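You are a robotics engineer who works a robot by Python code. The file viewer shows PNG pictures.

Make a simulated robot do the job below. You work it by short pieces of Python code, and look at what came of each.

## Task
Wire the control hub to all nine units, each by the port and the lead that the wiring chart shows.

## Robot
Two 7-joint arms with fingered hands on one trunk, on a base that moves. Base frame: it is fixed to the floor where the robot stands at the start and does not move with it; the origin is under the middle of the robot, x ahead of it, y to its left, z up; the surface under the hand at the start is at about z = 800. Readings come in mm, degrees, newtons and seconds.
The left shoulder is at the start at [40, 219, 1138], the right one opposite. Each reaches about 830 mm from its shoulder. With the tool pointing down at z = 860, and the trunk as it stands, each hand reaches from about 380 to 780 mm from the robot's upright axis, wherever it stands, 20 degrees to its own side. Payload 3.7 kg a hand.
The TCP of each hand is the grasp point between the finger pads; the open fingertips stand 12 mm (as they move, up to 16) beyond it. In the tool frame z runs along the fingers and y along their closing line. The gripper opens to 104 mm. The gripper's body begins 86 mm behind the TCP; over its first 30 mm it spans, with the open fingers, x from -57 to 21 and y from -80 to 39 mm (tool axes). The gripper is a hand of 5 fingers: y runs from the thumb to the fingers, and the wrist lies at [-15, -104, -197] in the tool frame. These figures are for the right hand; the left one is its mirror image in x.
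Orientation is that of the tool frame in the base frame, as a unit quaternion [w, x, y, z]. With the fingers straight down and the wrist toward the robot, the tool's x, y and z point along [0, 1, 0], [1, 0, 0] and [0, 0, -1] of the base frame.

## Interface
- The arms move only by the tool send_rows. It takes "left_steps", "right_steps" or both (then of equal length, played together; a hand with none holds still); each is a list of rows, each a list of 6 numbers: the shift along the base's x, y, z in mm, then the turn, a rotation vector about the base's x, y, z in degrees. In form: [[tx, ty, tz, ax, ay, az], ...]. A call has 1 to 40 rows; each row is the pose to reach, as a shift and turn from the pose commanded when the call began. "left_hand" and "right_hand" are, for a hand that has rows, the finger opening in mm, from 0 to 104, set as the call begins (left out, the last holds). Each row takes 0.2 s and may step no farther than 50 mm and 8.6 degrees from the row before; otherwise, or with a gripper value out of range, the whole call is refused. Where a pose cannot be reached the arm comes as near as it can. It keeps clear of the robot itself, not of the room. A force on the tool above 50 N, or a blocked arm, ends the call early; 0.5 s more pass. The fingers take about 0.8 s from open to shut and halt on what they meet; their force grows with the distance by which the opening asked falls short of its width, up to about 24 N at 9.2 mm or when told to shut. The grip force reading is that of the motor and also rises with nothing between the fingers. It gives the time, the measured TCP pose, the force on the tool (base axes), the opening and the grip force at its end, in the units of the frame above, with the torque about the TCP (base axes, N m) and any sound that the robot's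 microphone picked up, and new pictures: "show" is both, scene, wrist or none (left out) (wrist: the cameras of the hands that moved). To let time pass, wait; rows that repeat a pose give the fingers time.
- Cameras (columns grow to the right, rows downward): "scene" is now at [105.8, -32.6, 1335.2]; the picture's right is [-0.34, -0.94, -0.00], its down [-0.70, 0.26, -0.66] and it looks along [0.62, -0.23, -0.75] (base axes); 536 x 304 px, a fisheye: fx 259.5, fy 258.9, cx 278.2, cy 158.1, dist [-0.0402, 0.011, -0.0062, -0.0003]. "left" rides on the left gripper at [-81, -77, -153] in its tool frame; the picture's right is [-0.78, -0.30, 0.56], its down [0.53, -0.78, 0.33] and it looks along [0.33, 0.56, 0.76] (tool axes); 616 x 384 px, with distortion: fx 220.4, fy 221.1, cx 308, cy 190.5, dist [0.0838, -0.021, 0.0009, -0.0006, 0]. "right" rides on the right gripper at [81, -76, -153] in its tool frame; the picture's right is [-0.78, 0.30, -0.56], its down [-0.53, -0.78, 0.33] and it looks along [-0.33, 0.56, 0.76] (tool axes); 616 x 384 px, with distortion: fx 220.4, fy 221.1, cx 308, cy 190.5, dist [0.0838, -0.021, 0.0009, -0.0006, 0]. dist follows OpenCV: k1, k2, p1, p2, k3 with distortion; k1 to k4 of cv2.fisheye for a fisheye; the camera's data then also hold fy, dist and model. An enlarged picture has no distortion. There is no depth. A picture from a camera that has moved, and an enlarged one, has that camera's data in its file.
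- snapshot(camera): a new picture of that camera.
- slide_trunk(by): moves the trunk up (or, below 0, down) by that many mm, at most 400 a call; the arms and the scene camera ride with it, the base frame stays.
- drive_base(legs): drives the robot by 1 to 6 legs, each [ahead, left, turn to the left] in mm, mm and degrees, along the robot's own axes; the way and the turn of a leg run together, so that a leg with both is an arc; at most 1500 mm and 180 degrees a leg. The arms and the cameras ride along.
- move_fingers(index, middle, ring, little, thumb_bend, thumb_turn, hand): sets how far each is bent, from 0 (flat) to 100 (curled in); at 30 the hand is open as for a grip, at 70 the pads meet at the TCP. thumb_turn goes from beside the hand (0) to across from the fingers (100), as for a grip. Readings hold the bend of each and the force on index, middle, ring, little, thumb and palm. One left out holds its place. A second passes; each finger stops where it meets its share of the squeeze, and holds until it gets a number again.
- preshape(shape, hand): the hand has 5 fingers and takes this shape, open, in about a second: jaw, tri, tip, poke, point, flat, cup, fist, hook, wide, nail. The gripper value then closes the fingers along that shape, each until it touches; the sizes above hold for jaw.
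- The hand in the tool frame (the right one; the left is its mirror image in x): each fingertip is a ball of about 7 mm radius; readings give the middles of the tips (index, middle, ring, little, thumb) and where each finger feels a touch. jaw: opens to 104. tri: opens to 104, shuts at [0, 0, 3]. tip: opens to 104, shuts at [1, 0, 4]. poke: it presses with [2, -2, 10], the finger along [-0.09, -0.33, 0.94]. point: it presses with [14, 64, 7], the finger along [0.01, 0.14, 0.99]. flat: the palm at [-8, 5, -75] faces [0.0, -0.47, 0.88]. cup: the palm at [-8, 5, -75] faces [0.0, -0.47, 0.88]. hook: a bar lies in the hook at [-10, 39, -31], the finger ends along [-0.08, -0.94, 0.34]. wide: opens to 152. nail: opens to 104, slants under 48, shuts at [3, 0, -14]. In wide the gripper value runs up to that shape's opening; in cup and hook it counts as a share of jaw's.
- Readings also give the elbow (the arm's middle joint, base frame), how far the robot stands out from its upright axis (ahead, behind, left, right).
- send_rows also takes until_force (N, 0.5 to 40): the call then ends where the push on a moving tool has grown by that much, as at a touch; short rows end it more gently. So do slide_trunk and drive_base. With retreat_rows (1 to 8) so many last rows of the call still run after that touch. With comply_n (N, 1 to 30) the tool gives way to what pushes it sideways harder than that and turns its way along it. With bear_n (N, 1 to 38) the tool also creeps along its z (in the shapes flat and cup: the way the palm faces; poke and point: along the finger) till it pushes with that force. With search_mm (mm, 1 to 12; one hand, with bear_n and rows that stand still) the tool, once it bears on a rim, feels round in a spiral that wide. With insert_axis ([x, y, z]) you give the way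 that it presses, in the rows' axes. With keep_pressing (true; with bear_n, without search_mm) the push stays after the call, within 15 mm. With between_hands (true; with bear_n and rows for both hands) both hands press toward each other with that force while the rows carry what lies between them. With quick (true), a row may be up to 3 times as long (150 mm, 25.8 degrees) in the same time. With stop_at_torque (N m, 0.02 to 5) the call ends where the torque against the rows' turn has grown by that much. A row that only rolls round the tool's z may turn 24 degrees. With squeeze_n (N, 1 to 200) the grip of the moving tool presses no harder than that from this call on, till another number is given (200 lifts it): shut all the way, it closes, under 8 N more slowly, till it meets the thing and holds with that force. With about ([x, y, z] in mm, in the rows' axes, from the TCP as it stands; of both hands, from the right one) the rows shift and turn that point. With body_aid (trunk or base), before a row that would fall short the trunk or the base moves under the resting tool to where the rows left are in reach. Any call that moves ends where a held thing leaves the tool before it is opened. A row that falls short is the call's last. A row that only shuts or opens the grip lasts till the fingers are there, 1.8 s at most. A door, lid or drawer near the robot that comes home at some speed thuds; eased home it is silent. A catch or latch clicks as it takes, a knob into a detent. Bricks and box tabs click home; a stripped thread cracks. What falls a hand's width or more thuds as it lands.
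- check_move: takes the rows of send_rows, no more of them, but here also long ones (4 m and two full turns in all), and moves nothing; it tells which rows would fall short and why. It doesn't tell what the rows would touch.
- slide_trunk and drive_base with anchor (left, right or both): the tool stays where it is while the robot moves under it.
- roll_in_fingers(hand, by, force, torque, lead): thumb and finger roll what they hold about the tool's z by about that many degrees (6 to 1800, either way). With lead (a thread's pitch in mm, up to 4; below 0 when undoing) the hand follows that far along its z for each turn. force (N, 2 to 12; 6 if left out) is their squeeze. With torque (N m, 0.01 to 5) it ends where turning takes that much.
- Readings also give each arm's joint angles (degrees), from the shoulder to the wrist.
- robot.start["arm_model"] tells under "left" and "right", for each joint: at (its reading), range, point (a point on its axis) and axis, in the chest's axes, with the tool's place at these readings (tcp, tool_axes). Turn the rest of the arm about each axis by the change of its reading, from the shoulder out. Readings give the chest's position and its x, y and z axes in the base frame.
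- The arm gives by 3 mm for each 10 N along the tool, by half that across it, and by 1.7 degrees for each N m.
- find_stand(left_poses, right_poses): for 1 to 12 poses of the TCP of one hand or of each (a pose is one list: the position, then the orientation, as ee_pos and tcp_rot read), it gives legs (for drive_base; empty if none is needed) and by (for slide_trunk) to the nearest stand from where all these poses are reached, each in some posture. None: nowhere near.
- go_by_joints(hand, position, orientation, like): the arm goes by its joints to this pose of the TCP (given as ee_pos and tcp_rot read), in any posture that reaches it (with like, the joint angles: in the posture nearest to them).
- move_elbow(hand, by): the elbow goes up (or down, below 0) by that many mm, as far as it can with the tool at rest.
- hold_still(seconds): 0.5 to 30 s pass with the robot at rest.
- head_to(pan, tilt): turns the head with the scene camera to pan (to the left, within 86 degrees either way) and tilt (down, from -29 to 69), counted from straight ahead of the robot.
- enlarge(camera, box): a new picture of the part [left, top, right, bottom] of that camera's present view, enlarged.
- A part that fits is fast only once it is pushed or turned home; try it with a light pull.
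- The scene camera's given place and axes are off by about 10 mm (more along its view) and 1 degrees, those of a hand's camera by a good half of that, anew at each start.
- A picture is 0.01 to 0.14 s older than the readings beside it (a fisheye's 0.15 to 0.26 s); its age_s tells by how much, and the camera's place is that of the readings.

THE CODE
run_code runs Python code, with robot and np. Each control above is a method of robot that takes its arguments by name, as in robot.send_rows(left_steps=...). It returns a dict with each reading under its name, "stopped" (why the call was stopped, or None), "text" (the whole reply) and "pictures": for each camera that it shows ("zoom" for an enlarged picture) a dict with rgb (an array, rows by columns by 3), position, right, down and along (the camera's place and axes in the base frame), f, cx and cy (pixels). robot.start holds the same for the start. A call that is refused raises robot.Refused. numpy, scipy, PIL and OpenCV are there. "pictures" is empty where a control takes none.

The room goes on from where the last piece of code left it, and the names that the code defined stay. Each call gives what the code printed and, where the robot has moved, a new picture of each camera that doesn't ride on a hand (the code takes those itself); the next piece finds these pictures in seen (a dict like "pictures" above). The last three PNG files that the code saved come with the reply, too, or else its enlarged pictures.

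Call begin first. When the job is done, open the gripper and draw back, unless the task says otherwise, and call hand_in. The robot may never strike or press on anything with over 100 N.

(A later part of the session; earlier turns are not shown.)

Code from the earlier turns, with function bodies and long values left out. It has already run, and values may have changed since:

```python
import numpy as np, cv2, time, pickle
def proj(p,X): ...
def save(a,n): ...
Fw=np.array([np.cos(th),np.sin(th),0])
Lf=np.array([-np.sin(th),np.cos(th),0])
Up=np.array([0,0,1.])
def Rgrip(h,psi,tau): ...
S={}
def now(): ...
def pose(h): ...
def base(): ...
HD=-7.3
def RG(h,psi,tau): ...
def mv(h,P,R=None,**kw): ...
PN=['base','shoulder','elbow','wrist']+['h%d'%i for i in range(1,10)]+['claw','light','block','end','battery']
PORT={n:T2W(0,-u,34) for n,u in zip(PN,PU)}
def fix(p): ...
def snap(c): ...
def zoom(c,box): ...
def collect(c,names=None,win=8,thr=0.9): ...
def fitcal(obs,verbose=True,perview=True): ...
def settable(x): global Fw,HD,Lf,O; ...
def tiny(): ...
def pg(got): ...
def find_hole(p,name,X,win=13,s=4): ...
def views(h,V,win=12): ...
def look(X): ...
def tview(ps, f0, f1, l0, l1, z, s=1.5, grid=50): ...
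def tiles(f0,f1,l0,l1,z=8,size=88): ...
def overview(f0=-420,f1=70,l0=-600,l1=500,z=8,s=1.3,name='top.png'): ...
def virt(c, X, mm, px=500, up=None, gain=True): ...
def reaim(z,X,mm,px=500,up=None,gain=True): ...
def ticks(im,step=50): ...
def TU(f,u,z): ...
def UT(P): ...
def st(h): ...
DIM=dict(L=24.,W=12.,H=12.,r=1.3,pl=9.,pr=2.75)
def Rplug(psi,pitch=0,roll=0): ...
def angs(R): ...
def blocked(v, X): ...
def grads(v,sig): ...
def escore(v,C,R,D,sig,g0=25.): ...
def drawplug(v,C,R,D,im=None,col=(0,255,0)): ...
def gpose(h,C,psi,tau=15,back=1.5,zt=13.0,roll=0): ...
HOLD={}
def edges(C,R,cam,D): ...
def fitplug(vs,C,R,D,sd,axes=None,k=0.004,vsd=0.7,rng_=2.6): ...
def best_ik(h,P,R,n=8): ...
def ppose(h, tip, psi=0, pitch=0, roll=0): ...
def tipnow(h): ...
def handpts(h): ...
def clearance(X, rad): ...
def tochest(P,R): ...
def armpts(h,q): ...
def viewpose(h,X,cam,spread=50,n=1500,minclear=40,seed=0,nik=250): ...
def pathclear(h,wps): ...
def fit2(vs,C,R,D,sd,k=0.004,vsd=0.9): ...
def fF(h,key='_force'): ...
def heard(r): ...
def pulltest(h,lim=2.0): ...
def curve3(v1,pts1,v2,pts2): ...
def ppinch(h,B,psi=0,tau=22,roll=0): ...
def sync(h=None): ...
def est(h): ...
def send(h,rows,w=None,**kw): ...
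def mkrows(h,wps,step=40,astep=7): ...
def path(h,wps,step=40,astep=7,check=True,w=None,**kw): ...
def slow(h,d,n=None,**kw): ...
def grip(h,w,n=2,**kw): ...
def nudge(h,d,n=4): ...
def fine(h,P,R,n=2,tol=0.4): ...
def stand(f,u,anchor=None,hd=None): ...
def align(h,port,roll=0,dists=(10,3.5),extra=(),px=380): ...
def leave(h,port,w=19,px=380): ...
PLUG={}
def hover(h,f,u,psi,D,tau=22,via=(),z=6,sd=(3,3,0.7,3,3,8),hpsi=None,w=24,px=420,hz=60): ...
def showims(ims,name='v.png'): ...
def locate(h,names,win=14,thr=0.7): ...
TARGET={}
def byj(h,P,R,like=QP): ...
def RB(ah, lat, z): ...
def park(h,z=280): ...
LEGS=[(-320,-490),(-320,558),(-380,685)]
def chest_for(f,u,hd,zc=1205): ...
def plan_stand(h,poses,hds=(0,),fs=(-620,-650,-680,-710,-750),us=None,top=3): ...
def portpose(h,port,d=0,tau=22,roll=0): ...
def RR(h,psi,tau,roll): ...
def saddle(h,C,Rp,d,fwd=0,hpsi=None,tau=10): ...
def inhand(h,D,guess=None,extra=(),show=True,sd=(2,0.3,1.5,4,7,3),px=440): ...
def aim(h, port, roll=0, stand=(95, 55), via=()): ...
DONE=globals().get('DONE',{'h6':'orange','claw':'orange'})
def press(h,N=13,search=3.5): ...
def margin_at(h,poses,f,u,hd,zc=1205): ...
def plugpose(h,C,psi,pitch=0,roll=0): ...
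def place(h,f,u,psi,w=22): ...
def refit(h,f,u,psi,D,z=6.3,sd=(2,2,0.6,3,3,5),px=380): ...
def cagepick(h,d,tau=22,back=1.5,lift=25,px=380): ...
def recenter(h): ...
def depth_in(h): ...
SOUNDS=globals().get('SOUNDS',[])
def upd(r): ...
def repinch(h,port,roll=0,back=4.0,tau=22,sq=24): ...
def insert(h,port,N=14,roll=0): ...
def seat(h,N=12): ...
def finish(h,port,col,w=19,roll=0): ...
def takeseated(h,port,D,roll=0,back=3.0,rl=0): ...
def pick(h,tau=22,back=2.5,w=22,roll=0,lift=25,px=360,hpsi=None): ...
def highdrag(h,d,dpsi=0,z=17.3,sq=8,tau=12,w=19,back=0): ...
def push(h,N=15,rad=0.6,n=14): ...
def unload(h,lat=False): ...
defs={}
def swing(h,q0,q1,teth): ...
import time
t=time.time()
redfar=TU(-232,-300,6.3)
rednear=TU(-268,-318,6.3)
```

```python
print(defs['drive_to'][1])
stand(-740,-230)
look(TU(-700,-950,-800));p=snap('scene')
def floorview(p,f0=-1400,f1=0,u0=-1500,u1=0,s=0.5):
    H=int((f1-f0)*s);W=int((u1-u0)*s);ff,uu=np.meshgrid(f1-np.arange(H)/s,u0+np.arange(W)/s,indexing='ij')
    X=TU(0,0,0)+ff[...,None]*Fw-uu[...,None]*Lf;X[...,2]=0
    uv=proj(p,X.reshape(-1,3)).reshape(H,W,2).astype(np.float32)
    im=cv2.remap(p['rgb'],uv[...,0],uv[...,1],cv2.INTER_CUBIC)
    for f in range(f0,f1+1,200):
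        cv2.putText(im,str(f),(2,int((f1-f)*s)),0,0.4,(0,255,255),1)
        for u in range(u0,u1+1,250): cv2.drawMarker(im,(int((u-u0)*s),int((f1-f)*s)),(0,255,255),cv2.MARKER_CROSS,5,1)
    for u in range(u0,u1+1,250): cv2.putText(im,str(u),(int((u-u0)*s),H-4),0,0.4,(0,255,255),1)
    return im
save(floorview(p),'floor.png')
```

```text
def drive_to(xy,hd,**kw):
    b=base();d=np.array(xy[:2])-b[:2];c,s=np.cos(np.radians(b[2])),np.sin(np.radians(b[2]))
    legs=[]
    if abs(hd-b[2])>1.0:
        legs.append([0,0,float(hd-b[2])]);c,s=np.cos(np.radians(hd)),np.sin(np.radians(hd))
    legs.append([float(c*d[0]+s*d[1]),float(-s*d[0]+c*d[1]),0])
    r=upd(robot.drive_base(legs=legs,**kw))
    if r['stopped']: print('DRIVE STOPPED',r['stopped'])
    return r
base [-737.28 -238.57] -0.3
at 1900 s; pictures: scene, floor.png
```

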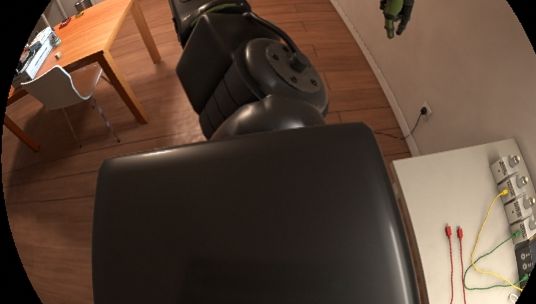

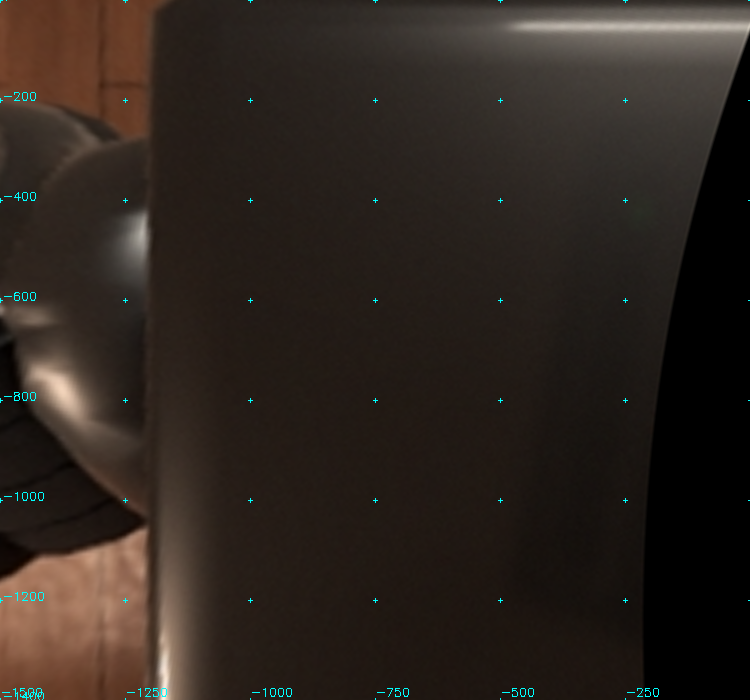

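```python
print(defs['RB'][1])
byj('left',RB(370,300,300),Rgrip('left',base()[2]-85,10),like=[60,50,-50,125,60,-80,70]);now();st('left');print(S['stands out'],UT(np.array(S['left_elbow'])))
look(TU(-200,-250,0))
h='right'
P,R=gpose(h,TU(-232,-298,6.3),82,22)
byj(h,P+Up*170-Fw*40+Lf*-60,R,like=[45,30,-65,115,15,-80,90]);now();st(h)
ims=hover(h,-232,-298,82,DIM,z=6.3,sd=(4,4,0.7,3,3,6),px=360);showims(ims+[snap(h)['rgb']])
```

```text
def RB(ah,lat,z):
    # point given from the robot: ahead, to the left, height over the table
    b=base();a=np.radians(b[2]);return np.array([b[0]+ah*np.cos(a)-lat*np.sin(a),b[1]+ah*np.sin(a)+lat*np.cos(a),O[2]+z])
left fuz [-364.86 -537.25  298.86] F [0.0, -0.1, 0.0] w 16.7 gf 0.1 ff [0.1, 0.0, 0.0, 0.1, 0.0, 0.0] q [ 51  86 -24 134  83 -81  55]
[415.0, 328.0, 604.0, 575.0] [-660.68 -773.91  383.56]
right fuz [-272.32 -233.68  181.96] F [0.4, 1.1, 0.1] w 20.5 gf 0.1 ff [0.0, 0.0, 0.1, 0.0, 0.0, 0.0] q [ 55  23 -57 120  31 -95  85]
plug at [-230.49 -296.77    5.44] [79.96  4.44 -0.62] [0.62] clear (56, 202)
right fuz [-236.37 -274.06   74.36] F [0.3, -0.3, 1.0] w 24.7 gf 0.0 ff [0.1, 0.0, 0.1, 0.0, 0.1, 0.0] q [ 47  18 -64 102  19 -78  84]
at 1911 s; pictures: scene, v.png
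```

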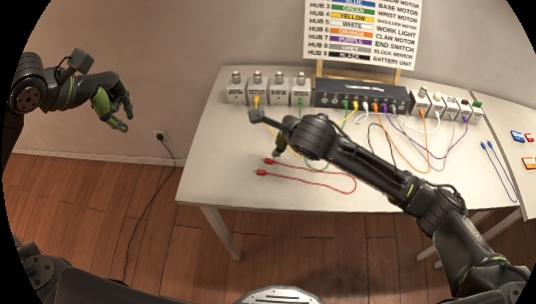

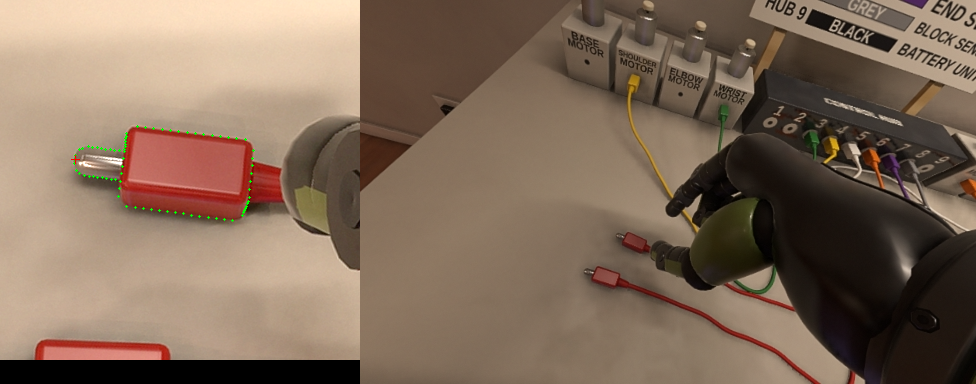

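```python
save(floorview(snap('scene'),-1000,400,-1500,0),'floor.png')
ims=pick(h,back=2.5,w=22,lift=30);showims(ims)
```

```text
down at z 13.0 [-0.1  0.6  2.8]
width 8.2 [11.6, 0.0, 0.1, 0.0, 13.3, 0.0]
in hand: pinch [1.7 1.4 3.5] angles [80.7 -1.6 -2.1] tip [-226.5 -314.5   34.6] [0.67] depth -0.8
at 1921 s; pictures: scene, floor.png, v.png
```

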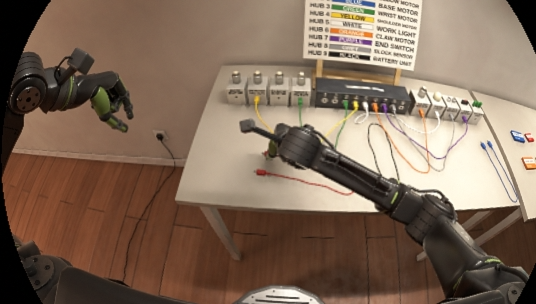

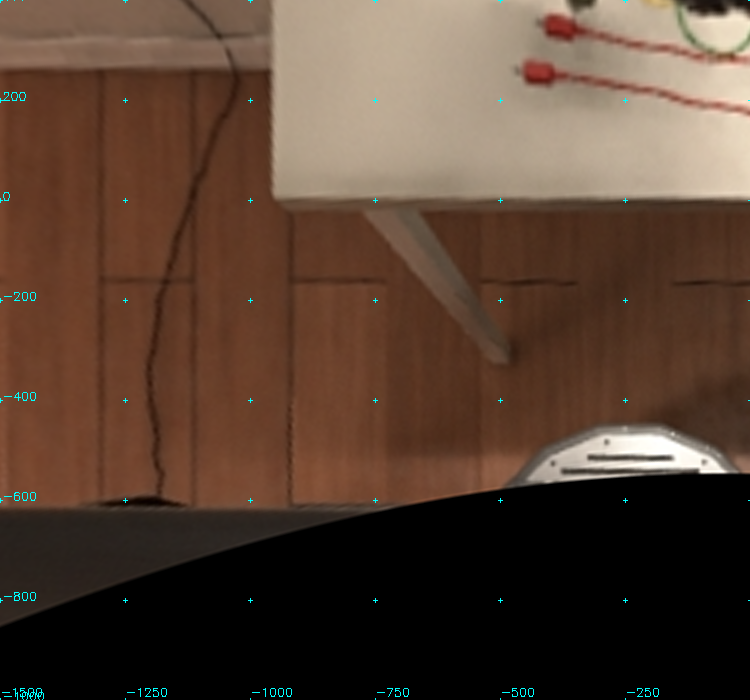

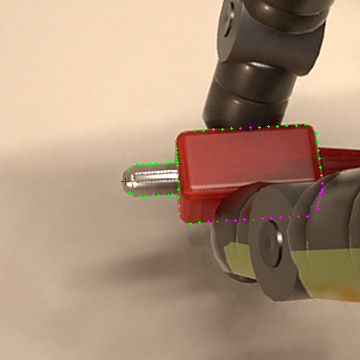

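```python
r=upd(robot.move_elbow(hand='left',by=-220));sync('left');print(S['stands out'],UT(np.array(S['left_elbow'])));st('left')
now();st(h)
ims=inhand(h,DIM,show=False,px=360)
P,R=pose(h);C=P+R@HOLD[h][0]
for k in ('left','scene'):
    try: ims.append(virt(k,C,40,360)['rgb'])
    except Exception as e: print(k,e)
showims(ims);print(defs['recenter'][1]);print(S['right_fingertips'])
```

```text
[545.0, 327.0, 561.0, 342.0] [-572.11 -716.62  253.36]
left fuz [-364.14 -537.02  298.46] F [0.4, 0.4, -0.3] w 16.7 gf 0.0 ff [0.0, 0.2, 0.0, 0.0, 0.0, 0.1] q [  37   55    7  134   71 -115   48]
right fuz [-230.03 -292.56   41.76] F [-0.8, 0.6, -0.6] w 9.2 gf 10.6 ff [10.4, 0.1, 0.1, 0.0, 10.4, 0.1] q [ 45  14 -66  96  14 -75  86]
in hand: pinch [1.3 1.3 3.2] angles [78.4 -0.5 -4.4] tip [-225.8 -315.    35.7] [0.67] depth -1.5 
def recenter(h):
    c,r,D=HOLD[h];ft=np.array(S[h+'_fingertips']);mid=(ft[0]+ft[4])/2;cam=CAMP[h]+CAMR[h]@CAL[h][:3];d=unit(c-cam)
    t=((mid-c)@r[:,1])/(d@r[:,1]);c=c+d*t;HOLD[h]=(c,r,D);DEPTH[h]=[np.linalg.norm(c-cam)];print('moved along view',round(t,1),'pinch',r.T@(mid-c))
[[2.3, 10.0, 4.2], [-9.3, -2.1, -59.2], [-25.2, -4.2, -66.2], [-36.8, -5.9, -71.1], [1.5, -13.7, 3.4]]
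at 1923 s; pictures: scene, v.png
```

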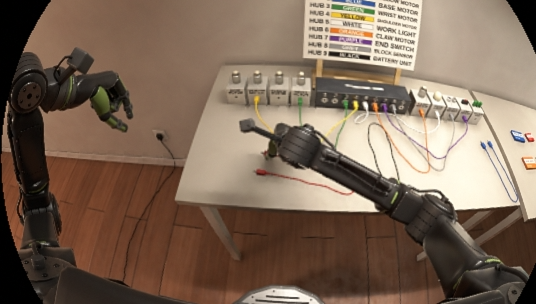

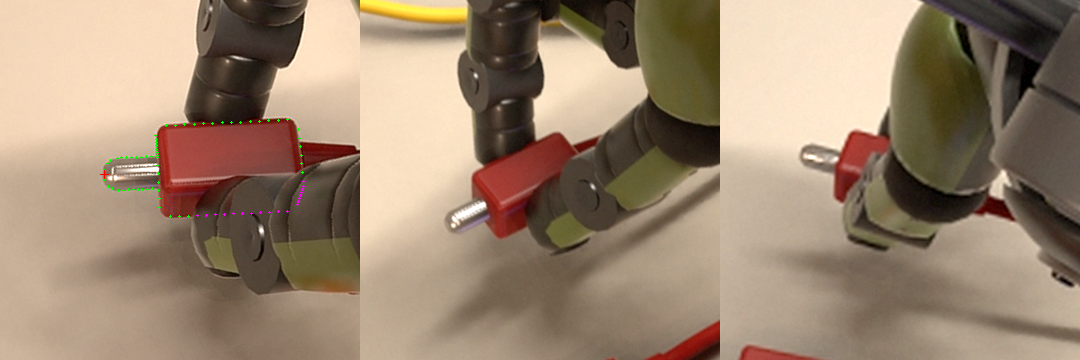

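```python
recenter(h);ims=inhand(h,DIM,show=False,px=360,extra=('left',));recenter(h)
path(h,[(TU(-228,-280,100),RG(h,75,22)),(TU(-200,-190,120),RG(h,45,22))],step=15,astep=4,until_force=4);now();st(h)
for cand in [(-740,-470,20),(-760,-460,25),(-780,-450,33)]:
    print(cand,margin_at(h,[portpose(h,'h1',0,roll=-3),portpose(h,'h1',80),est(h)],*cand))
showims(ims)
```

```text
moved along view -3.7 pinch [ 1.05 -0.   -0.28]
in hand: pinch [1.  1.4 3.5] angles [76.5 -5.5 -4. ] tip [-225.1 -314.7   33.6] [0.57, 0.35] depth +1.2 [array([0.2 , 0.02, 0.08])]
moved along view -4.0 pinch [ 1.1   0.   -0.18]
right fuz [-199.51 -191.64  120.06] F [0.5, 1.0, 0.1] w 8.7 gf 10.9 ff [9.8, 0.1, 0.1, 0.0, 9.8, 0.0] q [  49   14  -56  102    8 -105  104]
(-740, -470, 20) (19.355410783209564, [array([ 46.45,  42.3 , -41.92,  56.88,  11.33, -84.87, 123.7 ]), array([ 30.9 ,  54.13, -37.08,  84.14,  18.44, -93.62, 132.97]), array([ 10.21,  91.6 , -34.74, 124.64,  31.33, -64.92, 127.73])])
(-760, -460, 25) (20.176096420594178, [array([ 44.8 ,  46.07, -39.86,  55.18,  12.96, -83.86, 124.28]), array([ 27.55,  58.11, -34.3 ,  83.03,  21.06, -92.35, 134.81]), array([  5.63,  99.36, -35.85, 123.82,  31.73, -59.64, 136.36])])
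(-780, -450, 33) (18.502666814253047, [array([ 38.03,  54.45, -35.3 ,  56.5 ,  17.37, -82.97, 126.37]), array([ 16.92,  66.99, -28.25,  83.78,  27.71, -89.1 , 139.99]), array([  2.72, 112.21, -45.8 , 123.98,  28.21, -49.84, 153.5 ])])
at 1930 s; pictures: scene, v.png
```

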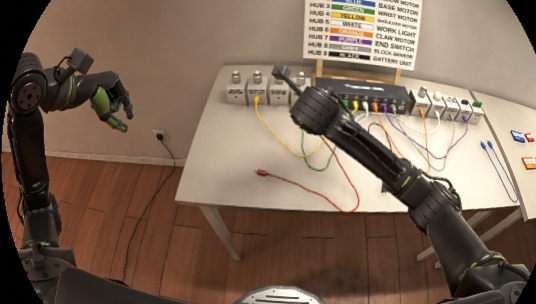

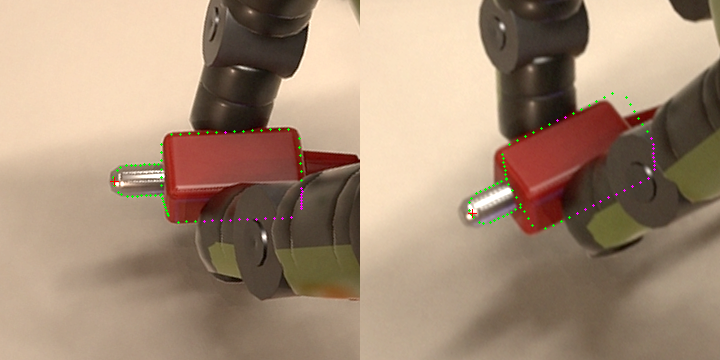

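```python
mv(h,TU(-170,-160,120),RG(h,30,22),step=15,astep=4,until_force=4)
stand(-748,-465,anchor=h,hd=HD+22);now();st(h);print(S['stands out'])
look(TU(-150,-200,0))
ims=aim(h,'h1',roll=0,stand=(85,55));showims(ims+[snap(h)['rgb']])
```

```text
base [-748.5  -463.24] 22.2
right fuz [-169.46 -156.49  117.66] F [-0.1, 0.0, -0.2] w 8.8 gf 10.5 ff [9.8, 0.0, 0.0, 0.1, 9.8, 0.0] q [ 33  88 -50 118  37 -77 131]
[435.0, 327.0, 559.0, 601.0]
holes {'h1': [-0.6, 0.3], 'h2': [-0.5, 0.4]}
holes {'h1': [1.2, -1.3], 'h2': [1.2, -1.4]}
shift [ 0.3  -0.49]
right fuz [ -46.62 -134.18   41.86] F [0.4, 0.1, -0.5] w 7.4 gf 10.8 ff [9.8, 0.0, 0.0, 0.0, 9.7, 0.0] q [ 42  57 -50  77  22 -84 137]
in hand: pinch [-1.3 -1.7  1.2] angles [ 3.1  4.7 -4.3] tip [ -22.  -138.    39.8] [0.76] depth +1.5
at 1950 s; pictures: scene, v.png
```

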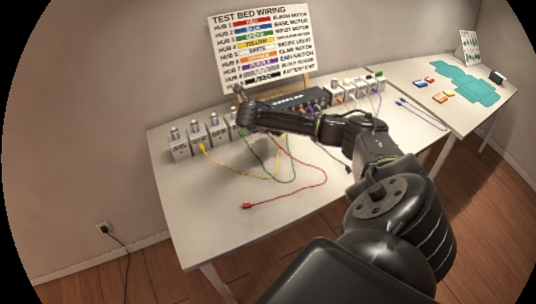

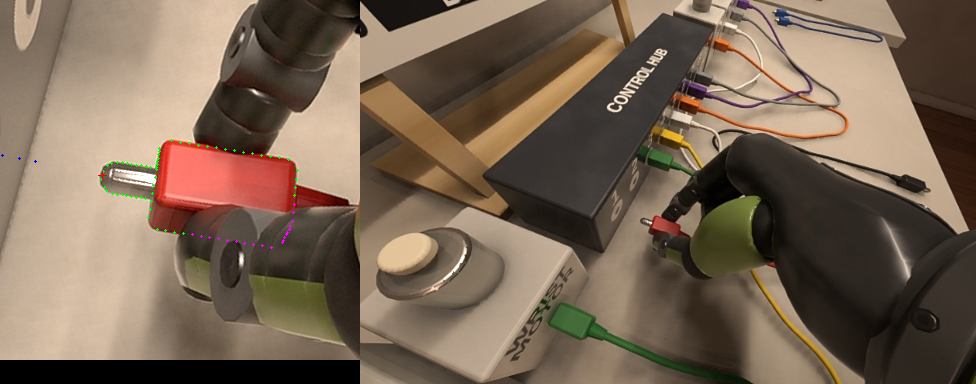

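```python
ims=align(h,'h1',roll=0,dists=(12,6,3.5),px=360);st(h);showims(ims)
```

```text
in hand: pinch [-3.1 -1.5  0.9] angles [-0.2  0.3 -3.6] tip [ -11.5 -135.2   36.5] [0.72] depth +1.2 
in hand: pinch [-2.8  0.4  1.2] angles [-1.1  0.8 -2.3] tip [  -6.  -134.8   37.2] [0.7] depth -1.4 
in hand: pinch [-1.7 -1.5  2.4] angles [ 0.9 -0.3 -1.3] tip [  -5.  -138.    34.7] [0.7] depth +1.9 
tip minus port [-4.55 -2.29 -1.29]
right fuz [ -29.27 -134.46   41.66] F [-0.1, -0.4, 0.2] w 7.6 gf 11.4 ff [9.7, 0.0, 0.1, 0.1, 9.7, 0.1] q [ 48  52 -50  66  23 -85 129]
at 1955 s; pictures: scene, v.png
```

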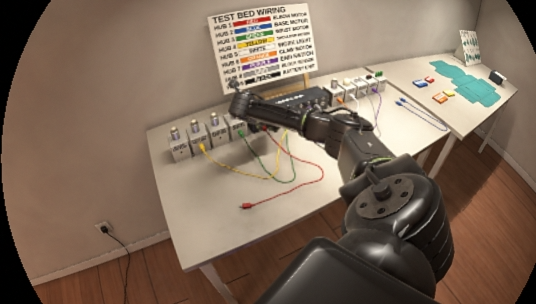

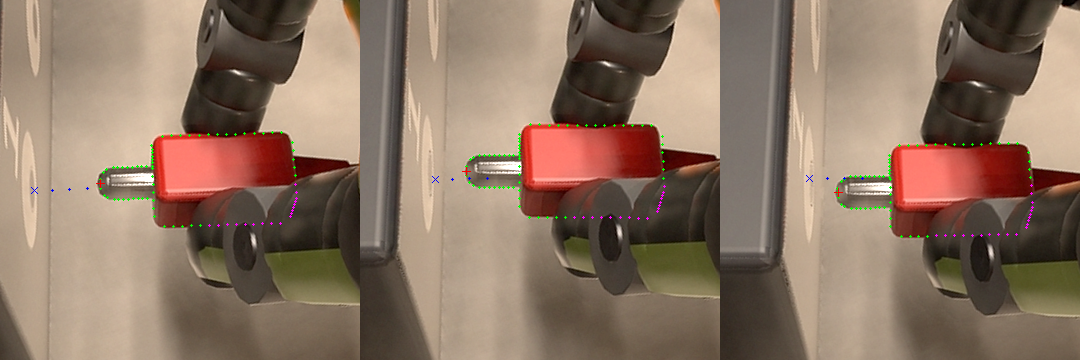

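```python
ims=finish(h,'h1','red',w=19,roll=0);showims(ims)
```

```text
first touch, depth 3.2 [-1.2  0.8 -0.2]
press:  [] went [ 3.83 -1.98 -0.3 ] of 5.8 F [-0.2  2.  -1.5] t 17.3 grip 23.5
unload [ 0.1  2.7 -1.1]
depth 6.5
push 14 None went [3.54 0.26 1.5 ] F [-13.7   3.   -0.1]
unload [ 0.3  2.6 -1.5] depth 7.8
push 14 None went [5.87 0.14 0.22] F [-14.8   3.4  -0.4]
unload [-0.1  2.6 -1.7] depth 7.6
in hand: pinch [ 0.7 -1.6  0.6] angles [-1.4 -3.9  0.5] tip [   5.1 -136.8   37.4] [0.5] depth +2.0 
free plug [-2.74  1.59 -1.55] [-0.75 -1.37  0.96] [0.57]
[22.1, 0.0, 0.0, 0.0, 21.9, 0.1] [-0.4  0.1 -0.4]
   >> 1995.5 heard: snap
push 14 None went [ 4.08  0.25 -1.02] F [-9.7  0.2  0. ]
home: [ -16.55 -135.9    37.56] [-11.6  -3.7  -0.4]
pull [ 2.9 -1.6 -0.1] at [ -19.54 -135.71   38.16]
rest [ 0.4 -0.1  0.1]
seated? [ 1.43 -0.68 -0.25] [2.36 1.67 1.47] [0.48] []
DONE 13
at 2012 s; pictures: scene, v.png
```

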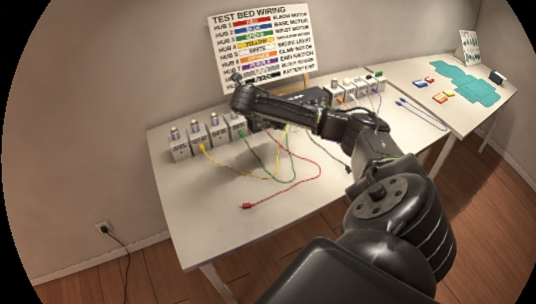

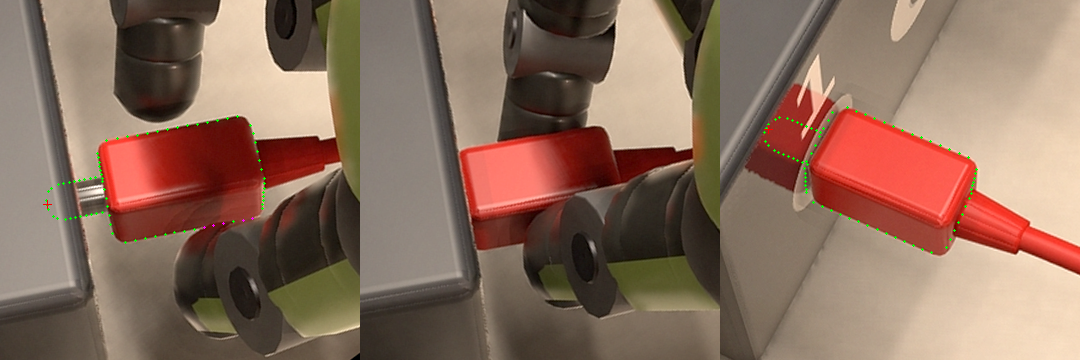

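```python
mv(h,TU(-130,-150,140),RG(h,25,22),step=25)
save(tview(tiles(-380,-150,150,450,6),-380,-150,150,450,6,2.0),'top.png')
b=UT(np.r_[base()[:2],800])
print(margin_at(h,[gpose(h,TU(-268,-318,6.3),82,22),(gpose(h,TU(-268,-318,6.3),82,22)[0]+Up*110,RG(h,82,22))],b[0],b[1],22))
for cand in [(-790,-530,37),(-810,-500,45),(-830,-475,50),(-800,-520,42)]:
    print(cand,margin_at(h,[portpose(h,'elbow',0),portpose(h,'elbow',80),gpose(h,TU(-268,-318,6.3),82,22)],*cand))
```

```text
(8.229223825558819, [array([  7.46,  76.95, -48.75, 122.96,   7.59, -46.31, 112.48]), array([ 41.43,  90.52, -68.11, 135.77,  27.72, -51.17, 107.64])])
(-790, -530, 37) (7.94846394909743, [array([ 38.59,  53.14, -33.92,  57.28,  18.53, -86.58, 129.45]), array([ 20.02,  63.01, -28.57,  84.07,  25.36, -95.62, 142.54]), array([ 28.77, 101.91, -91.84, 117.27, -26.91, -30.73, 164.05])])
(-810, -500, 45) (1.0, [array([ 31.89,  59.02, -28.83,  56.76,  22.22, -86.02, 131.79]), array([ 10.28,  69.83, -23.3 ,  83.73,  32.07, -93.12, 148.14]), array([  36.05,  105.09, -103.15,  117.61,  -29.61,  -33.66,  171.  ])])
(-830, -475, 50) (1.2588270930927763, [array([ 30.12,  60.39, -25.41,  52.25,  22.57, -84.63, 131.32]), array([  6.09,  72.53, -20.84,  80.81,  35.61, -91.16, 150.02]), array([  43.99,  106.85, -110.76,  116.73,  -27.25,  -33.69,  170.74])])
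(-800, -520, 42) (1.0, [array([ 32.96,  58.13, -30.24,  58.2 ,  21.7 , -85.96, 131.11]), array([ 12.12,  68.74, -24.61,  84.7 ,  30.54, -93.17, 146.62]), array([  34.16,  104.69, -100.91,  117.2 ,  -31.58,  -32.13,  171.  ])])
at 2013 s; pictures: scene, top.png
```

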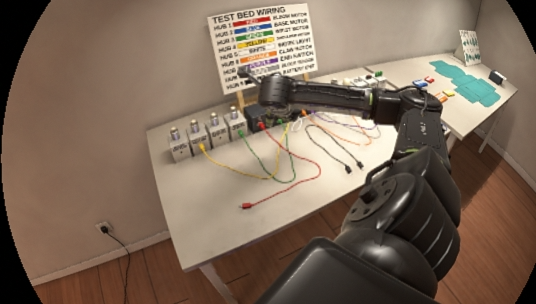

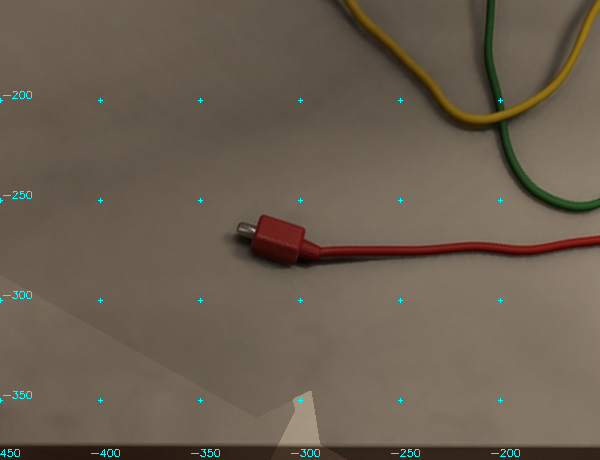

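```python
mv(h,TU(-200,-230,170),RG(h,55,22),step=25)
stand(-790,-400,anchor=h,hd=HD+22);now();st(h)
ims=hover(h,-270,-311,77,DIM,z=6.8,sd=(4,4,1.2,4,5,20),px=360);showims(ims+[virt(h,PLUG[h][0],34,360)['rgb']])
```

```text
base [-788.17 -396.98] 22.0
right fuz [-199.05 -230.27  170.06] F [0.0, -0.4, 0.2] w 21.0 gf 0.0 ff [0.0, 0.1, 0.1, 0.0, 0.2, 0.0] q [ 39  72 -40 121  38 -84 105]
plug at [-271.49 -312.36    5.44] [72.68  1.85 -1.15] [0.64] clear (56, 462)
right fuz [-275.69 -284.8    71.36] F [0.0, 0.5, -0.5] w 25.1 gf 0.0 ff [0.1, 0.0, 0.0, 0.1, 0.0, 0.1] q [ 23  73 -46 128  24 -63 104]
at 2019 s; pictures: scene, v.png
```

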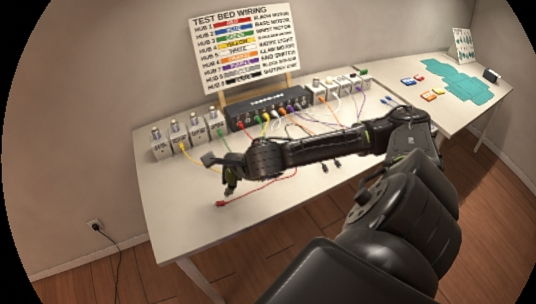

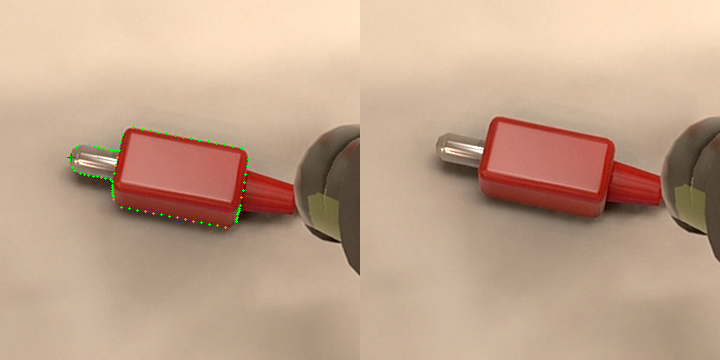

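```python
ims=pick(h,back=4,w=23,lift=30);showims(ims)
path(h,[(TU(-260,-305,100),RG(h,65,22)),(TU(-170,-290,125),RG(h,30,22))],step=15,astep=4,until_force=4);now();st(h)
for cand in [(-775,-530,35),(-790,-530,37),(-810,-500,45)]:
    print(cand,margin_at(h,[portpose(h,'elbow',0),portpose(h,'elbow',80),est(h)],*cand))
```

```text
down at z 12.0 [-0.7  0.8  3.1]
width 9.5 [9.9, 0.1, 0.0, 0.1, 10.6, 0.1]
in hand: pinch [-3.3 -0.1  1.7] angles [72.6 -0.1 -2.4] tip [-264.8 -331.6   36.3] [0.74] depth -0.0 
right fuz [-169.71 -290.19  125.16] F [-0.3, 0.1, 0.0] w 9.7 gf 10.3 ff [9.5, 0.1, 0.0, 0.1, 9.5, 0.0] q [  44   44  -44  106   17 -110  120]
(-775, -530, 35) (17.347369845161424, [array([ 38.2 ,  52.23, -34.67,  61.16,  18.06, -88.8 , 130.6 ]), array([ 20.97,  61.45, -29.65,  86.71,  24.01, -97.65, 142.9 ]), array([ -0.3 , 103.48, -32.18, 120.87,  40.06, -69.6 , 153.1 ])])
(-790, -530, 37) (17.192457456000398, [array([ 38.59,  53.14, -33.92,  57.28,  18.53, -86.58, 129.45]), array([ 20.02,  63.01, -28.57,  84.07,  25.36, -95.62, 142.54]), array([ -0.96, 106.53, -34.49, 118.63,  41.44, -65.38, 154.81])])
(-810, -500, 45) (16.465359648822073, [array([ 31.89,  59.02, -28.83,  56.76,  22.22, -86.02, 131.79]), array([ 10.28,  69.83, -23.3 ,  83.73,  32.07, -93.12, 148.14]), array([ 20.84, 107.92, -57.5 , 118.56,  41.89, -65.76, 155.53])])
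at 2037 s; pictures: scene, v.png
```

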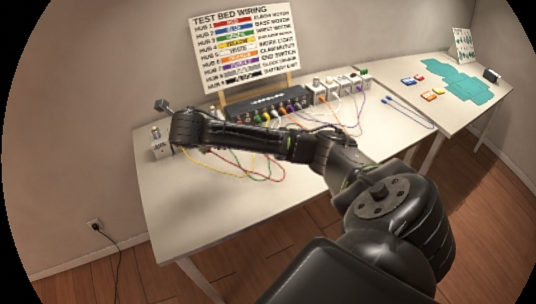

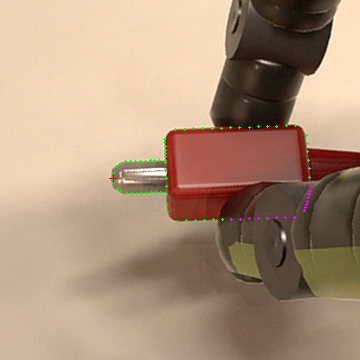

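```python
mv(h,TU(-140,-288,120),RG(h,20,22),step=15,astep=4,until_force=4)
stand(-785,-525,anchor=h,hd=HD+36);now();st(h)
look(TU(-150,-300,0))
ims=aim(h,'elbow',roll=0,stand=(85,55));im=snap(h)['rgb']
ims+=align(h,'elbow',roll=0,dists=(11,3.5),px=360);st(h);showims(ims+[im])
```

```text
base [-787.9  -526.32] 36.3
right fuz [-142.24 -287.64  120.56] F [-0.8, 1.1, 0.5] w 9.0 gf 10.9 ff [9.3, 0.1, 0.0, 0.1, 9.1, 0.0] q [  4  91 -23 112  42 -85 145]
holes {'elbow': [1.3, 0.1], 'h2': [1.5, 0.4]}
holes {'elbow': [0.4, -0.4], 'h2': [0.7, -0.6]}
shift [ 0.87 -0.14]
right fuz [ -49.72 -283.68   42.86] F [0.0, 0.0, -0.3] w 9.8 gf 10.9 ff [9.9, 0.0, 0.1, 0.0, 9.8, 0.0] q [ 31  57 -29  73  20 -95 133]
in hand: pinch [-4.2 -0.5  2.6] angles [-1.1  0.3 -3.6] tip [ -22.4 -284.3   37.9] [0.76] depth -0.3 
in hand: pinch [-4.  -1.2  2.6] angles [-0.3  0.2 -3.3] tip [ -10.3 -285.3   36.2] [0.72] depth +1.4 
in hand: pinch [-3.9 -0.5  4.2] angles [ 3.4 -1.5 -3.6] tip [  -3.  -285.1   34.8] [0.7] depth -1.0 
tip minus port [-4.19 -0.43 -2.28]
right fuz [ -29.69 -284.33   44.26] F [-0.4, -0.2, 0.1] w 9.9 gf 10.7 ff [9.7, 0.0, 0.0, 0.0, 9.6, 0.0] q [ 35  56 -30  68  19 -92 130]
at 2056 s; pictures: scene, v.png
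```

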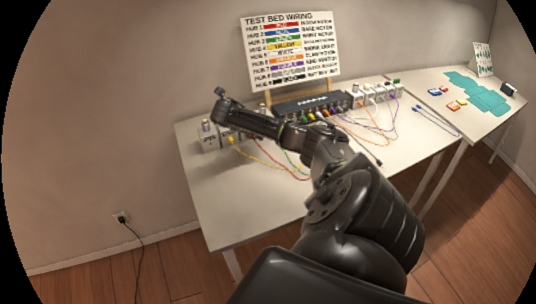

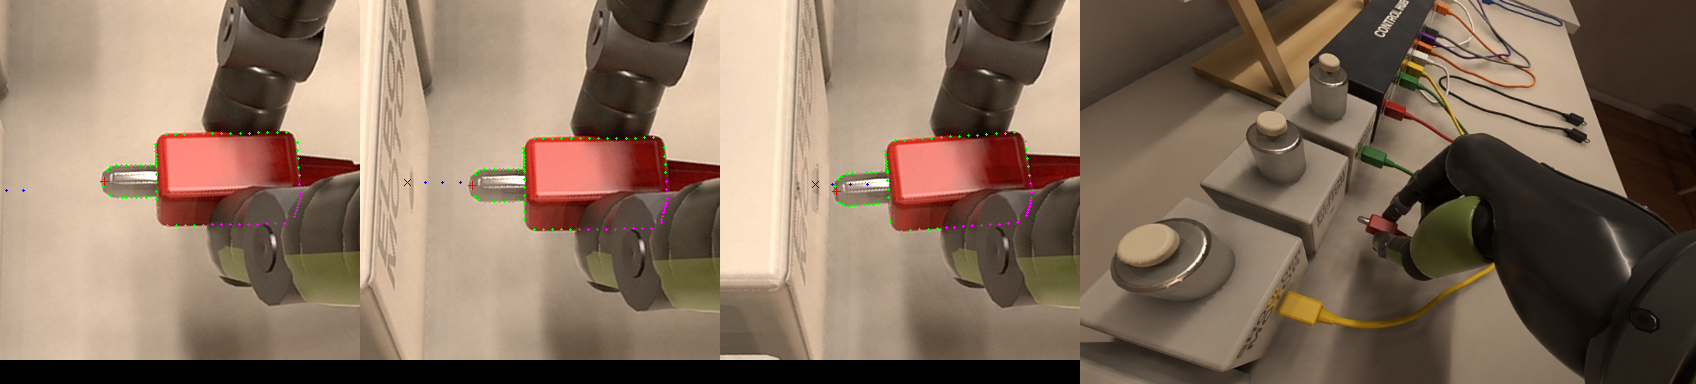

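```python
slow(h,-Up*1.0,n=2)
ims=finish(h,'elbow','red',w=19,roll=0);showims(ims)
```

```text
first touch, depth 2.1 [-2.9  0.9 -0.7]
press:  [] went [ 1.77 -1.48  0.4 ] of 6.9 F [-2.7 -0.9 -3.3] t 17.4 grip 19.6
unload [-0.3 -0.6 -3.1]
depth 3.5
push 14 None went [4.13 2.22 1.3 ] F [-15.1   0.6  -1.1]
unload [-0.3  0.5 -2.8] depth 3.4
push 14 None went [ 6.5  -1.01 -1.05] F [-14.3   0.8  -0.4]
unload [-0.3 -0.3 -2.1] depth 3.6
in hand: pinch [-2.8  1.1  1.5] angles [-0.5 -8.9  0.5] tip [   4.5 -283.5   36.4] [0.55] depth -0.1 
free plug [-11.44   3.06  -0.05] [ 2.16 -2.13 -0.61] [0.64]
[23.6, 0.0, 0.0, 0.0, 23.0, 0.0] [-0.2  0.   0.3]
push 14 None went [4.7  0.14 0.44] F [-13.7   1.4   1.2]
unload [-0.2 -2.9 -0. ] depth 2.0
push 14 None went [5.49 1.83 0.1 ] F [-14.   -0.   -0.5]
unload [-0.1 -2.2 -0. ] depth 3.3
NOT FINISHED
at 2106 s; pictures: scene, v.png
```

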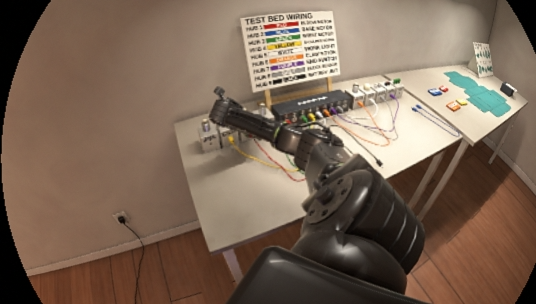

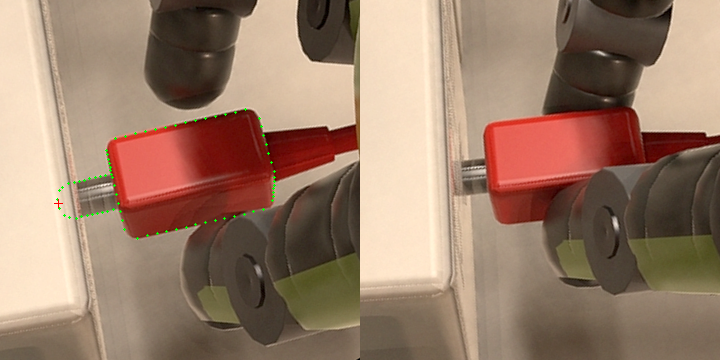

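```python
print(unload(h,lat=True));now();st(h)
ims=inhand(h,DIM,show=False,px=420,sd=(2.5,0.5,1.5,4,6,7))
ims.append(virt(h,PORT['elbow']-Fw*8,45,420)['rgb'])
try: ims.append(virt('left',PORT['elbow']-Fw*8,60,420)['rgb'])
except Exception as e: print(e)
showims(ims);print(UT(PORT['elbow']),depth_in(h))
```

```text
[ 0.2 -0.8  0. ]
right fuz [ -22.02 -284.97   39.36] F [-0.9, -0.3, 0.7] w 6.7 gf 23.9 ff [22.9, 0.0, 0.0, 0.0, 22.9, 0.0] q [ 36  53 -28  64  15 -91 128]
in hand: pinch [-4.5  0.1 -0.6] angles [-0.8 -6.5  0.1] tip [   5.7 -285.    33.9] [0.59] depth +0.0 
'NoneType' object is not subscriptable
[   0.6  -284.68   36.4 ] 5.088345477469975
at 2109 s; pictures: scene, v.png
```

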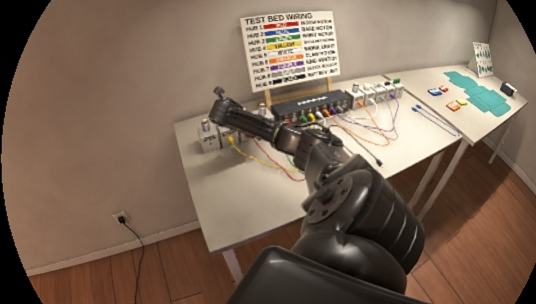

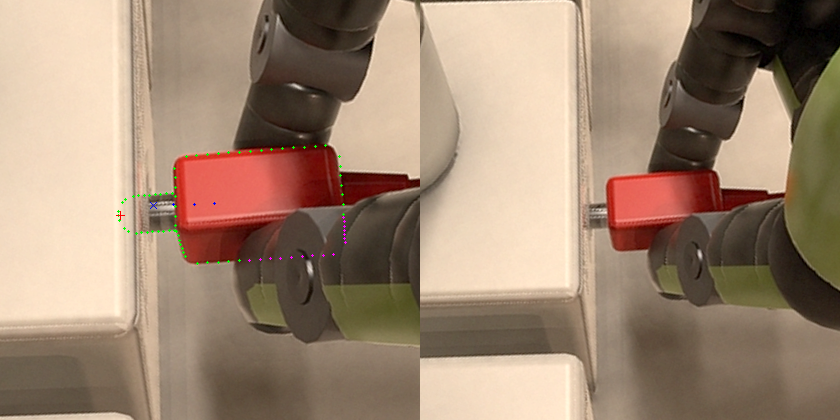

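```python
def rock(h,N=14,amp=3.5,n=16,bias=(0,0)):
    P,R=est(h);ab=PORT[TARGET[h]]-P;P0=UT(P)
    rows=[]
    for i in range(n):
        k=min(1,(i+1)/3)*(i<n-2);b=min(1,(i+1)/3)
        v=Lf*(amp*k*np.cos(i*0.9)+bias[0]*b)+Up*(amp*k*np.sin(i*0.9)+bias[1]*b)
        rows.append(np.r_[0,0,0,v])
    r=send(h,rows,bear_n=N,insert_axis=Fw.tolist(),about=ab.tolist())
    print('rock',r['stopped'],'went',UT(pose(h)[0])-P0,'F',fF(h))
    return bool(heard(r)) and 'snap' in heard(r)[0]
print(np.cross(Lf,Fw)@Up)
ok=rock(h,14,3.5,bias=(-2,0));print(ok,unload(h),depth_in(h));now()
showims(inhand(h,DIM,show=False,px=420,sd=(2.5,0.5,1.5,4,6,7)))
```

```text
-1.0000000000000002
   >> 2112.4 heard: snap
rock None went [ 6.01  0.72 -0.54] F [-13.2  -1.3  -0.8]
True [-0.4 -0.7  0.1] 8.049896068088211
in hand: pinch [-4.6  1.1 -1.7] angles [-1.7 -5.1  1.3] tip [   8.9 -283.8   35.4] [0.38] depth -0.6
at 2116 s; pictures: scene, v.png
```

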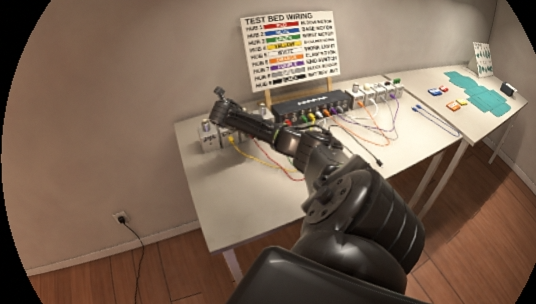

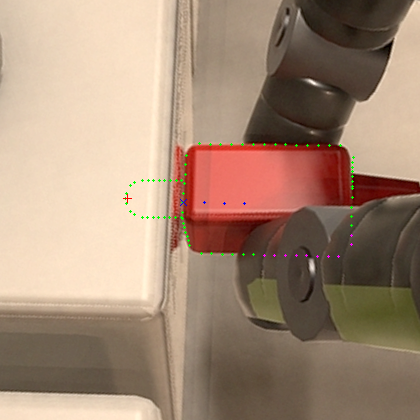

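```python
ok=seat(h);print(ok)
if ok:
    ims=leave(h,'elbow',w=19,px=360);DONE['elbow']='red';TARGET[h]=None;print(len(DONE));showims(ims)
def insert(h,port,N=14,roll=0):
    n0=len(SOUNDS);snapped=lambda:any('snap' in s[1] for s in SOUNDS[n0:]);ims=[]
    r=send(h,[[0]*6]*9,bear_n=4,insert_axis=Fw.tolist());d=depth_in(h);print('first touch, depth',round(d,1),fF(h))
    if snapped(): return True,ims
    if d<4:
        press(h,N=N,search=3.5)
        if snapped(): return True,ims
        print('unload',unload(h,lat=True));d=depth_in(h);print('depth',round(d,1))
        if snapped(): return True,ims
        if d<2.5: print('not in the hole');return False,ims
    for k in range(3):
        if k==2: ims+=repinch(h,port,roll)
        rock(h,N,3.5)
        if snapped(): return True,ims
        print('unload',unload(h,lat=True),'depth',round(depth_in(h),1))
        if snapped(): return True,ims
    return False,ims
```

```text
home: [ -16.62 -283.19   39.16] [-12.3  -0.3   0.7]
pull [ 3.6 -0.6 -0. ] at [ -18.18 -284.84   39.56]
rest [ 1.2  0.2 -0.1]
True
seated? [-0.14  0.05 -0.13] [ 0.02 -4.88 -0.85] [0.49] []
14
at 2130 s; pictures: scene, v.png
```

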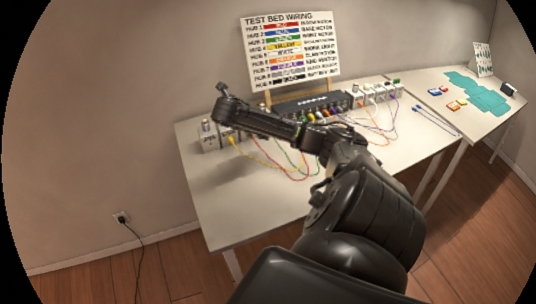

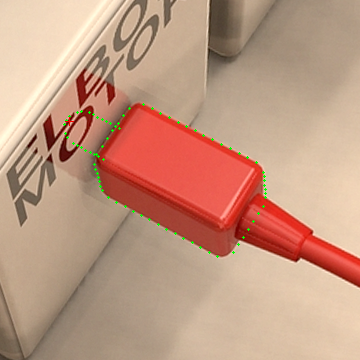

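```python
mv(h,TU(-180,-280,210),RG(h,35,22),step=25)
byj(h,RB(370,-330,300),Rgrip(h,base()[2]+85,10),like=[45,55,0,130,70,-105,50]);now();st(h)
stand(-785,-300,hd=HD+36)
stand(-740,200,hd=HD);look(TU(-180,150,0));overview(-400,80,-620,540,5,1.3)
blue1=TU(-112,497,6.3);blue2=TU(-101,547,6.3)
o=plan_stand('right',[gpose('right',blue1,12,22),gpose('right',blue2,12,22)],hds=(0,),fs=(-640,-680,-730),us=np.arange(100,400,50))
```

```text
right fuz [-293.95 -479.65  301.56] F [0.1, 1.4, 0.0] w 20.7 gf 0.1 ff [0.1, 0.0, 0.1, 0.0, 0.0, 0.0] q [ 10  82  21 132  84 -87  48]
base [-783.89 -301.45] 36.5
base [-738.33  195.57] 0.3
30 -730 200 0 [[44, 29, -52, 74, 8, -85, 120], [45, 32, -50, 69, 10, -79, 116]]
30 -680 150 0 [[37, 40, -49, 87, 10, -85, 121], [37, 43, -47, 82, 13, -78, 117]]
30 -680 100 0 [[35, 45, -47, 85, 13, -79, 118], [37, 47, -45, 78, 16, -72, 113]]
at 2144 s; pictures: scene, top.png
```

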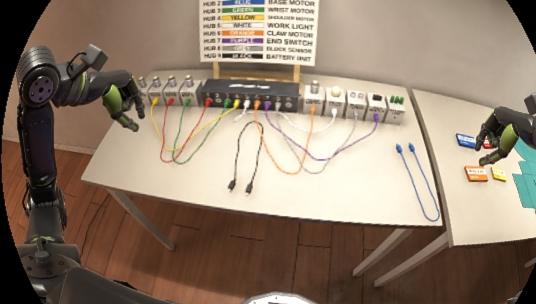

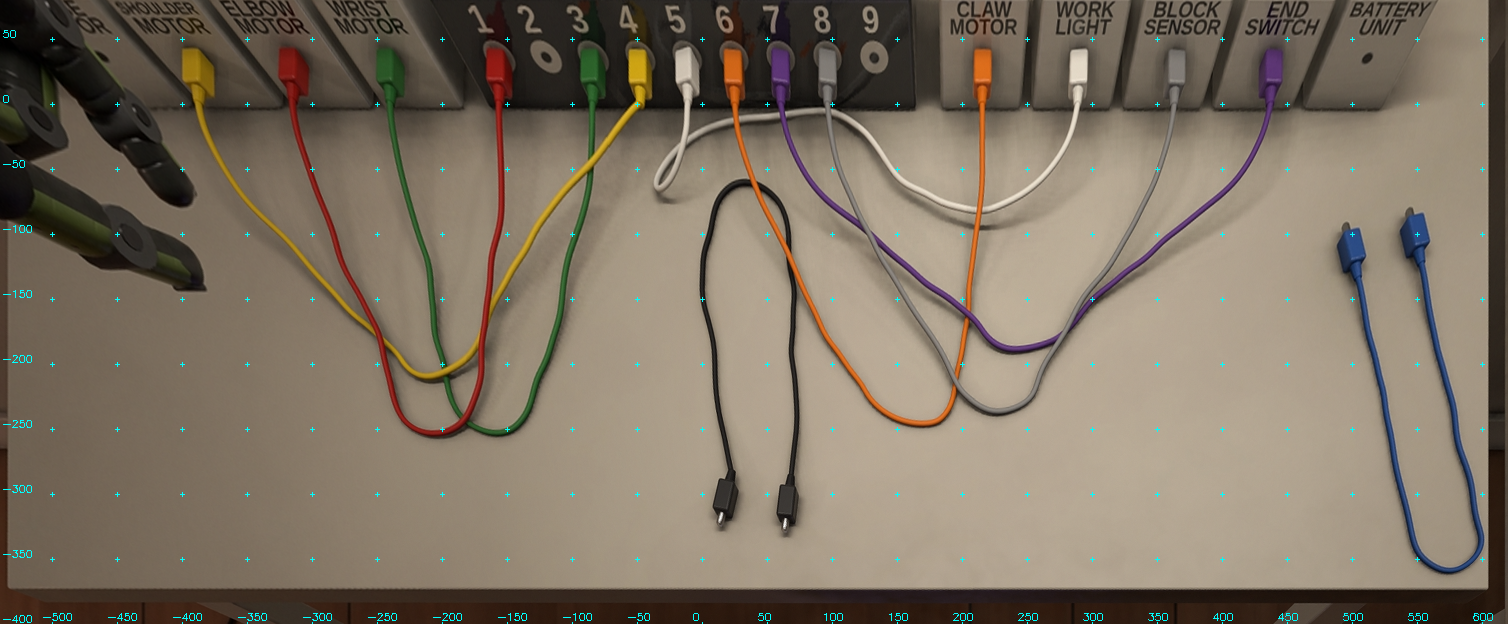

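```python
o=plan_stand('left',[gpose('left',blue1,12,22),(gpose('left',blue1,12,22)[0]+Up*110-Fw*22,RG('left',12,22))],hds=(-15,0,15),fs=(-730,-780,-830),us=np.arange(600,1001,50),top=6)
look(TU(-400,750,-500));save(floorview(snap('scene'),-1000,200,200,1700),'floor.png');print(LEGS)
```

```text
21 -730 1000 -15 [[30, 57, -35, 67, 21, -80, 130], [29, 68, -28, 85, 29, -94, 127]]
17 -780 950 -15 [[42, 46, -39, 54, 15, -81, 127], [42, 56, -34, 75, 20, -98, 124]]
16 -730 1000 0 [[50, 33, -44, 47, 10, -77, 121], [52, 43, -41, 70, 15, -95, 117]]
15 -730 950 -15 [[31, 54, -36, 72, 18, -87, 134], [37, 67, -39, 90, 30, -100, 134]]
14 -730 950 0 [[49, 31, -46, 53, 9, -83, 125], [53, 41, -45, 75, 15, -101, 122]]
15 -780 1000 -15 [[43, 48, -38, 47, 16, -75, 123], [42, 59, -32, 70, 22, -92, 120]]
[(-320, -490), (-320, 558), (-380, 685)]
at 2145 s; pictures: scene, floor.png
```

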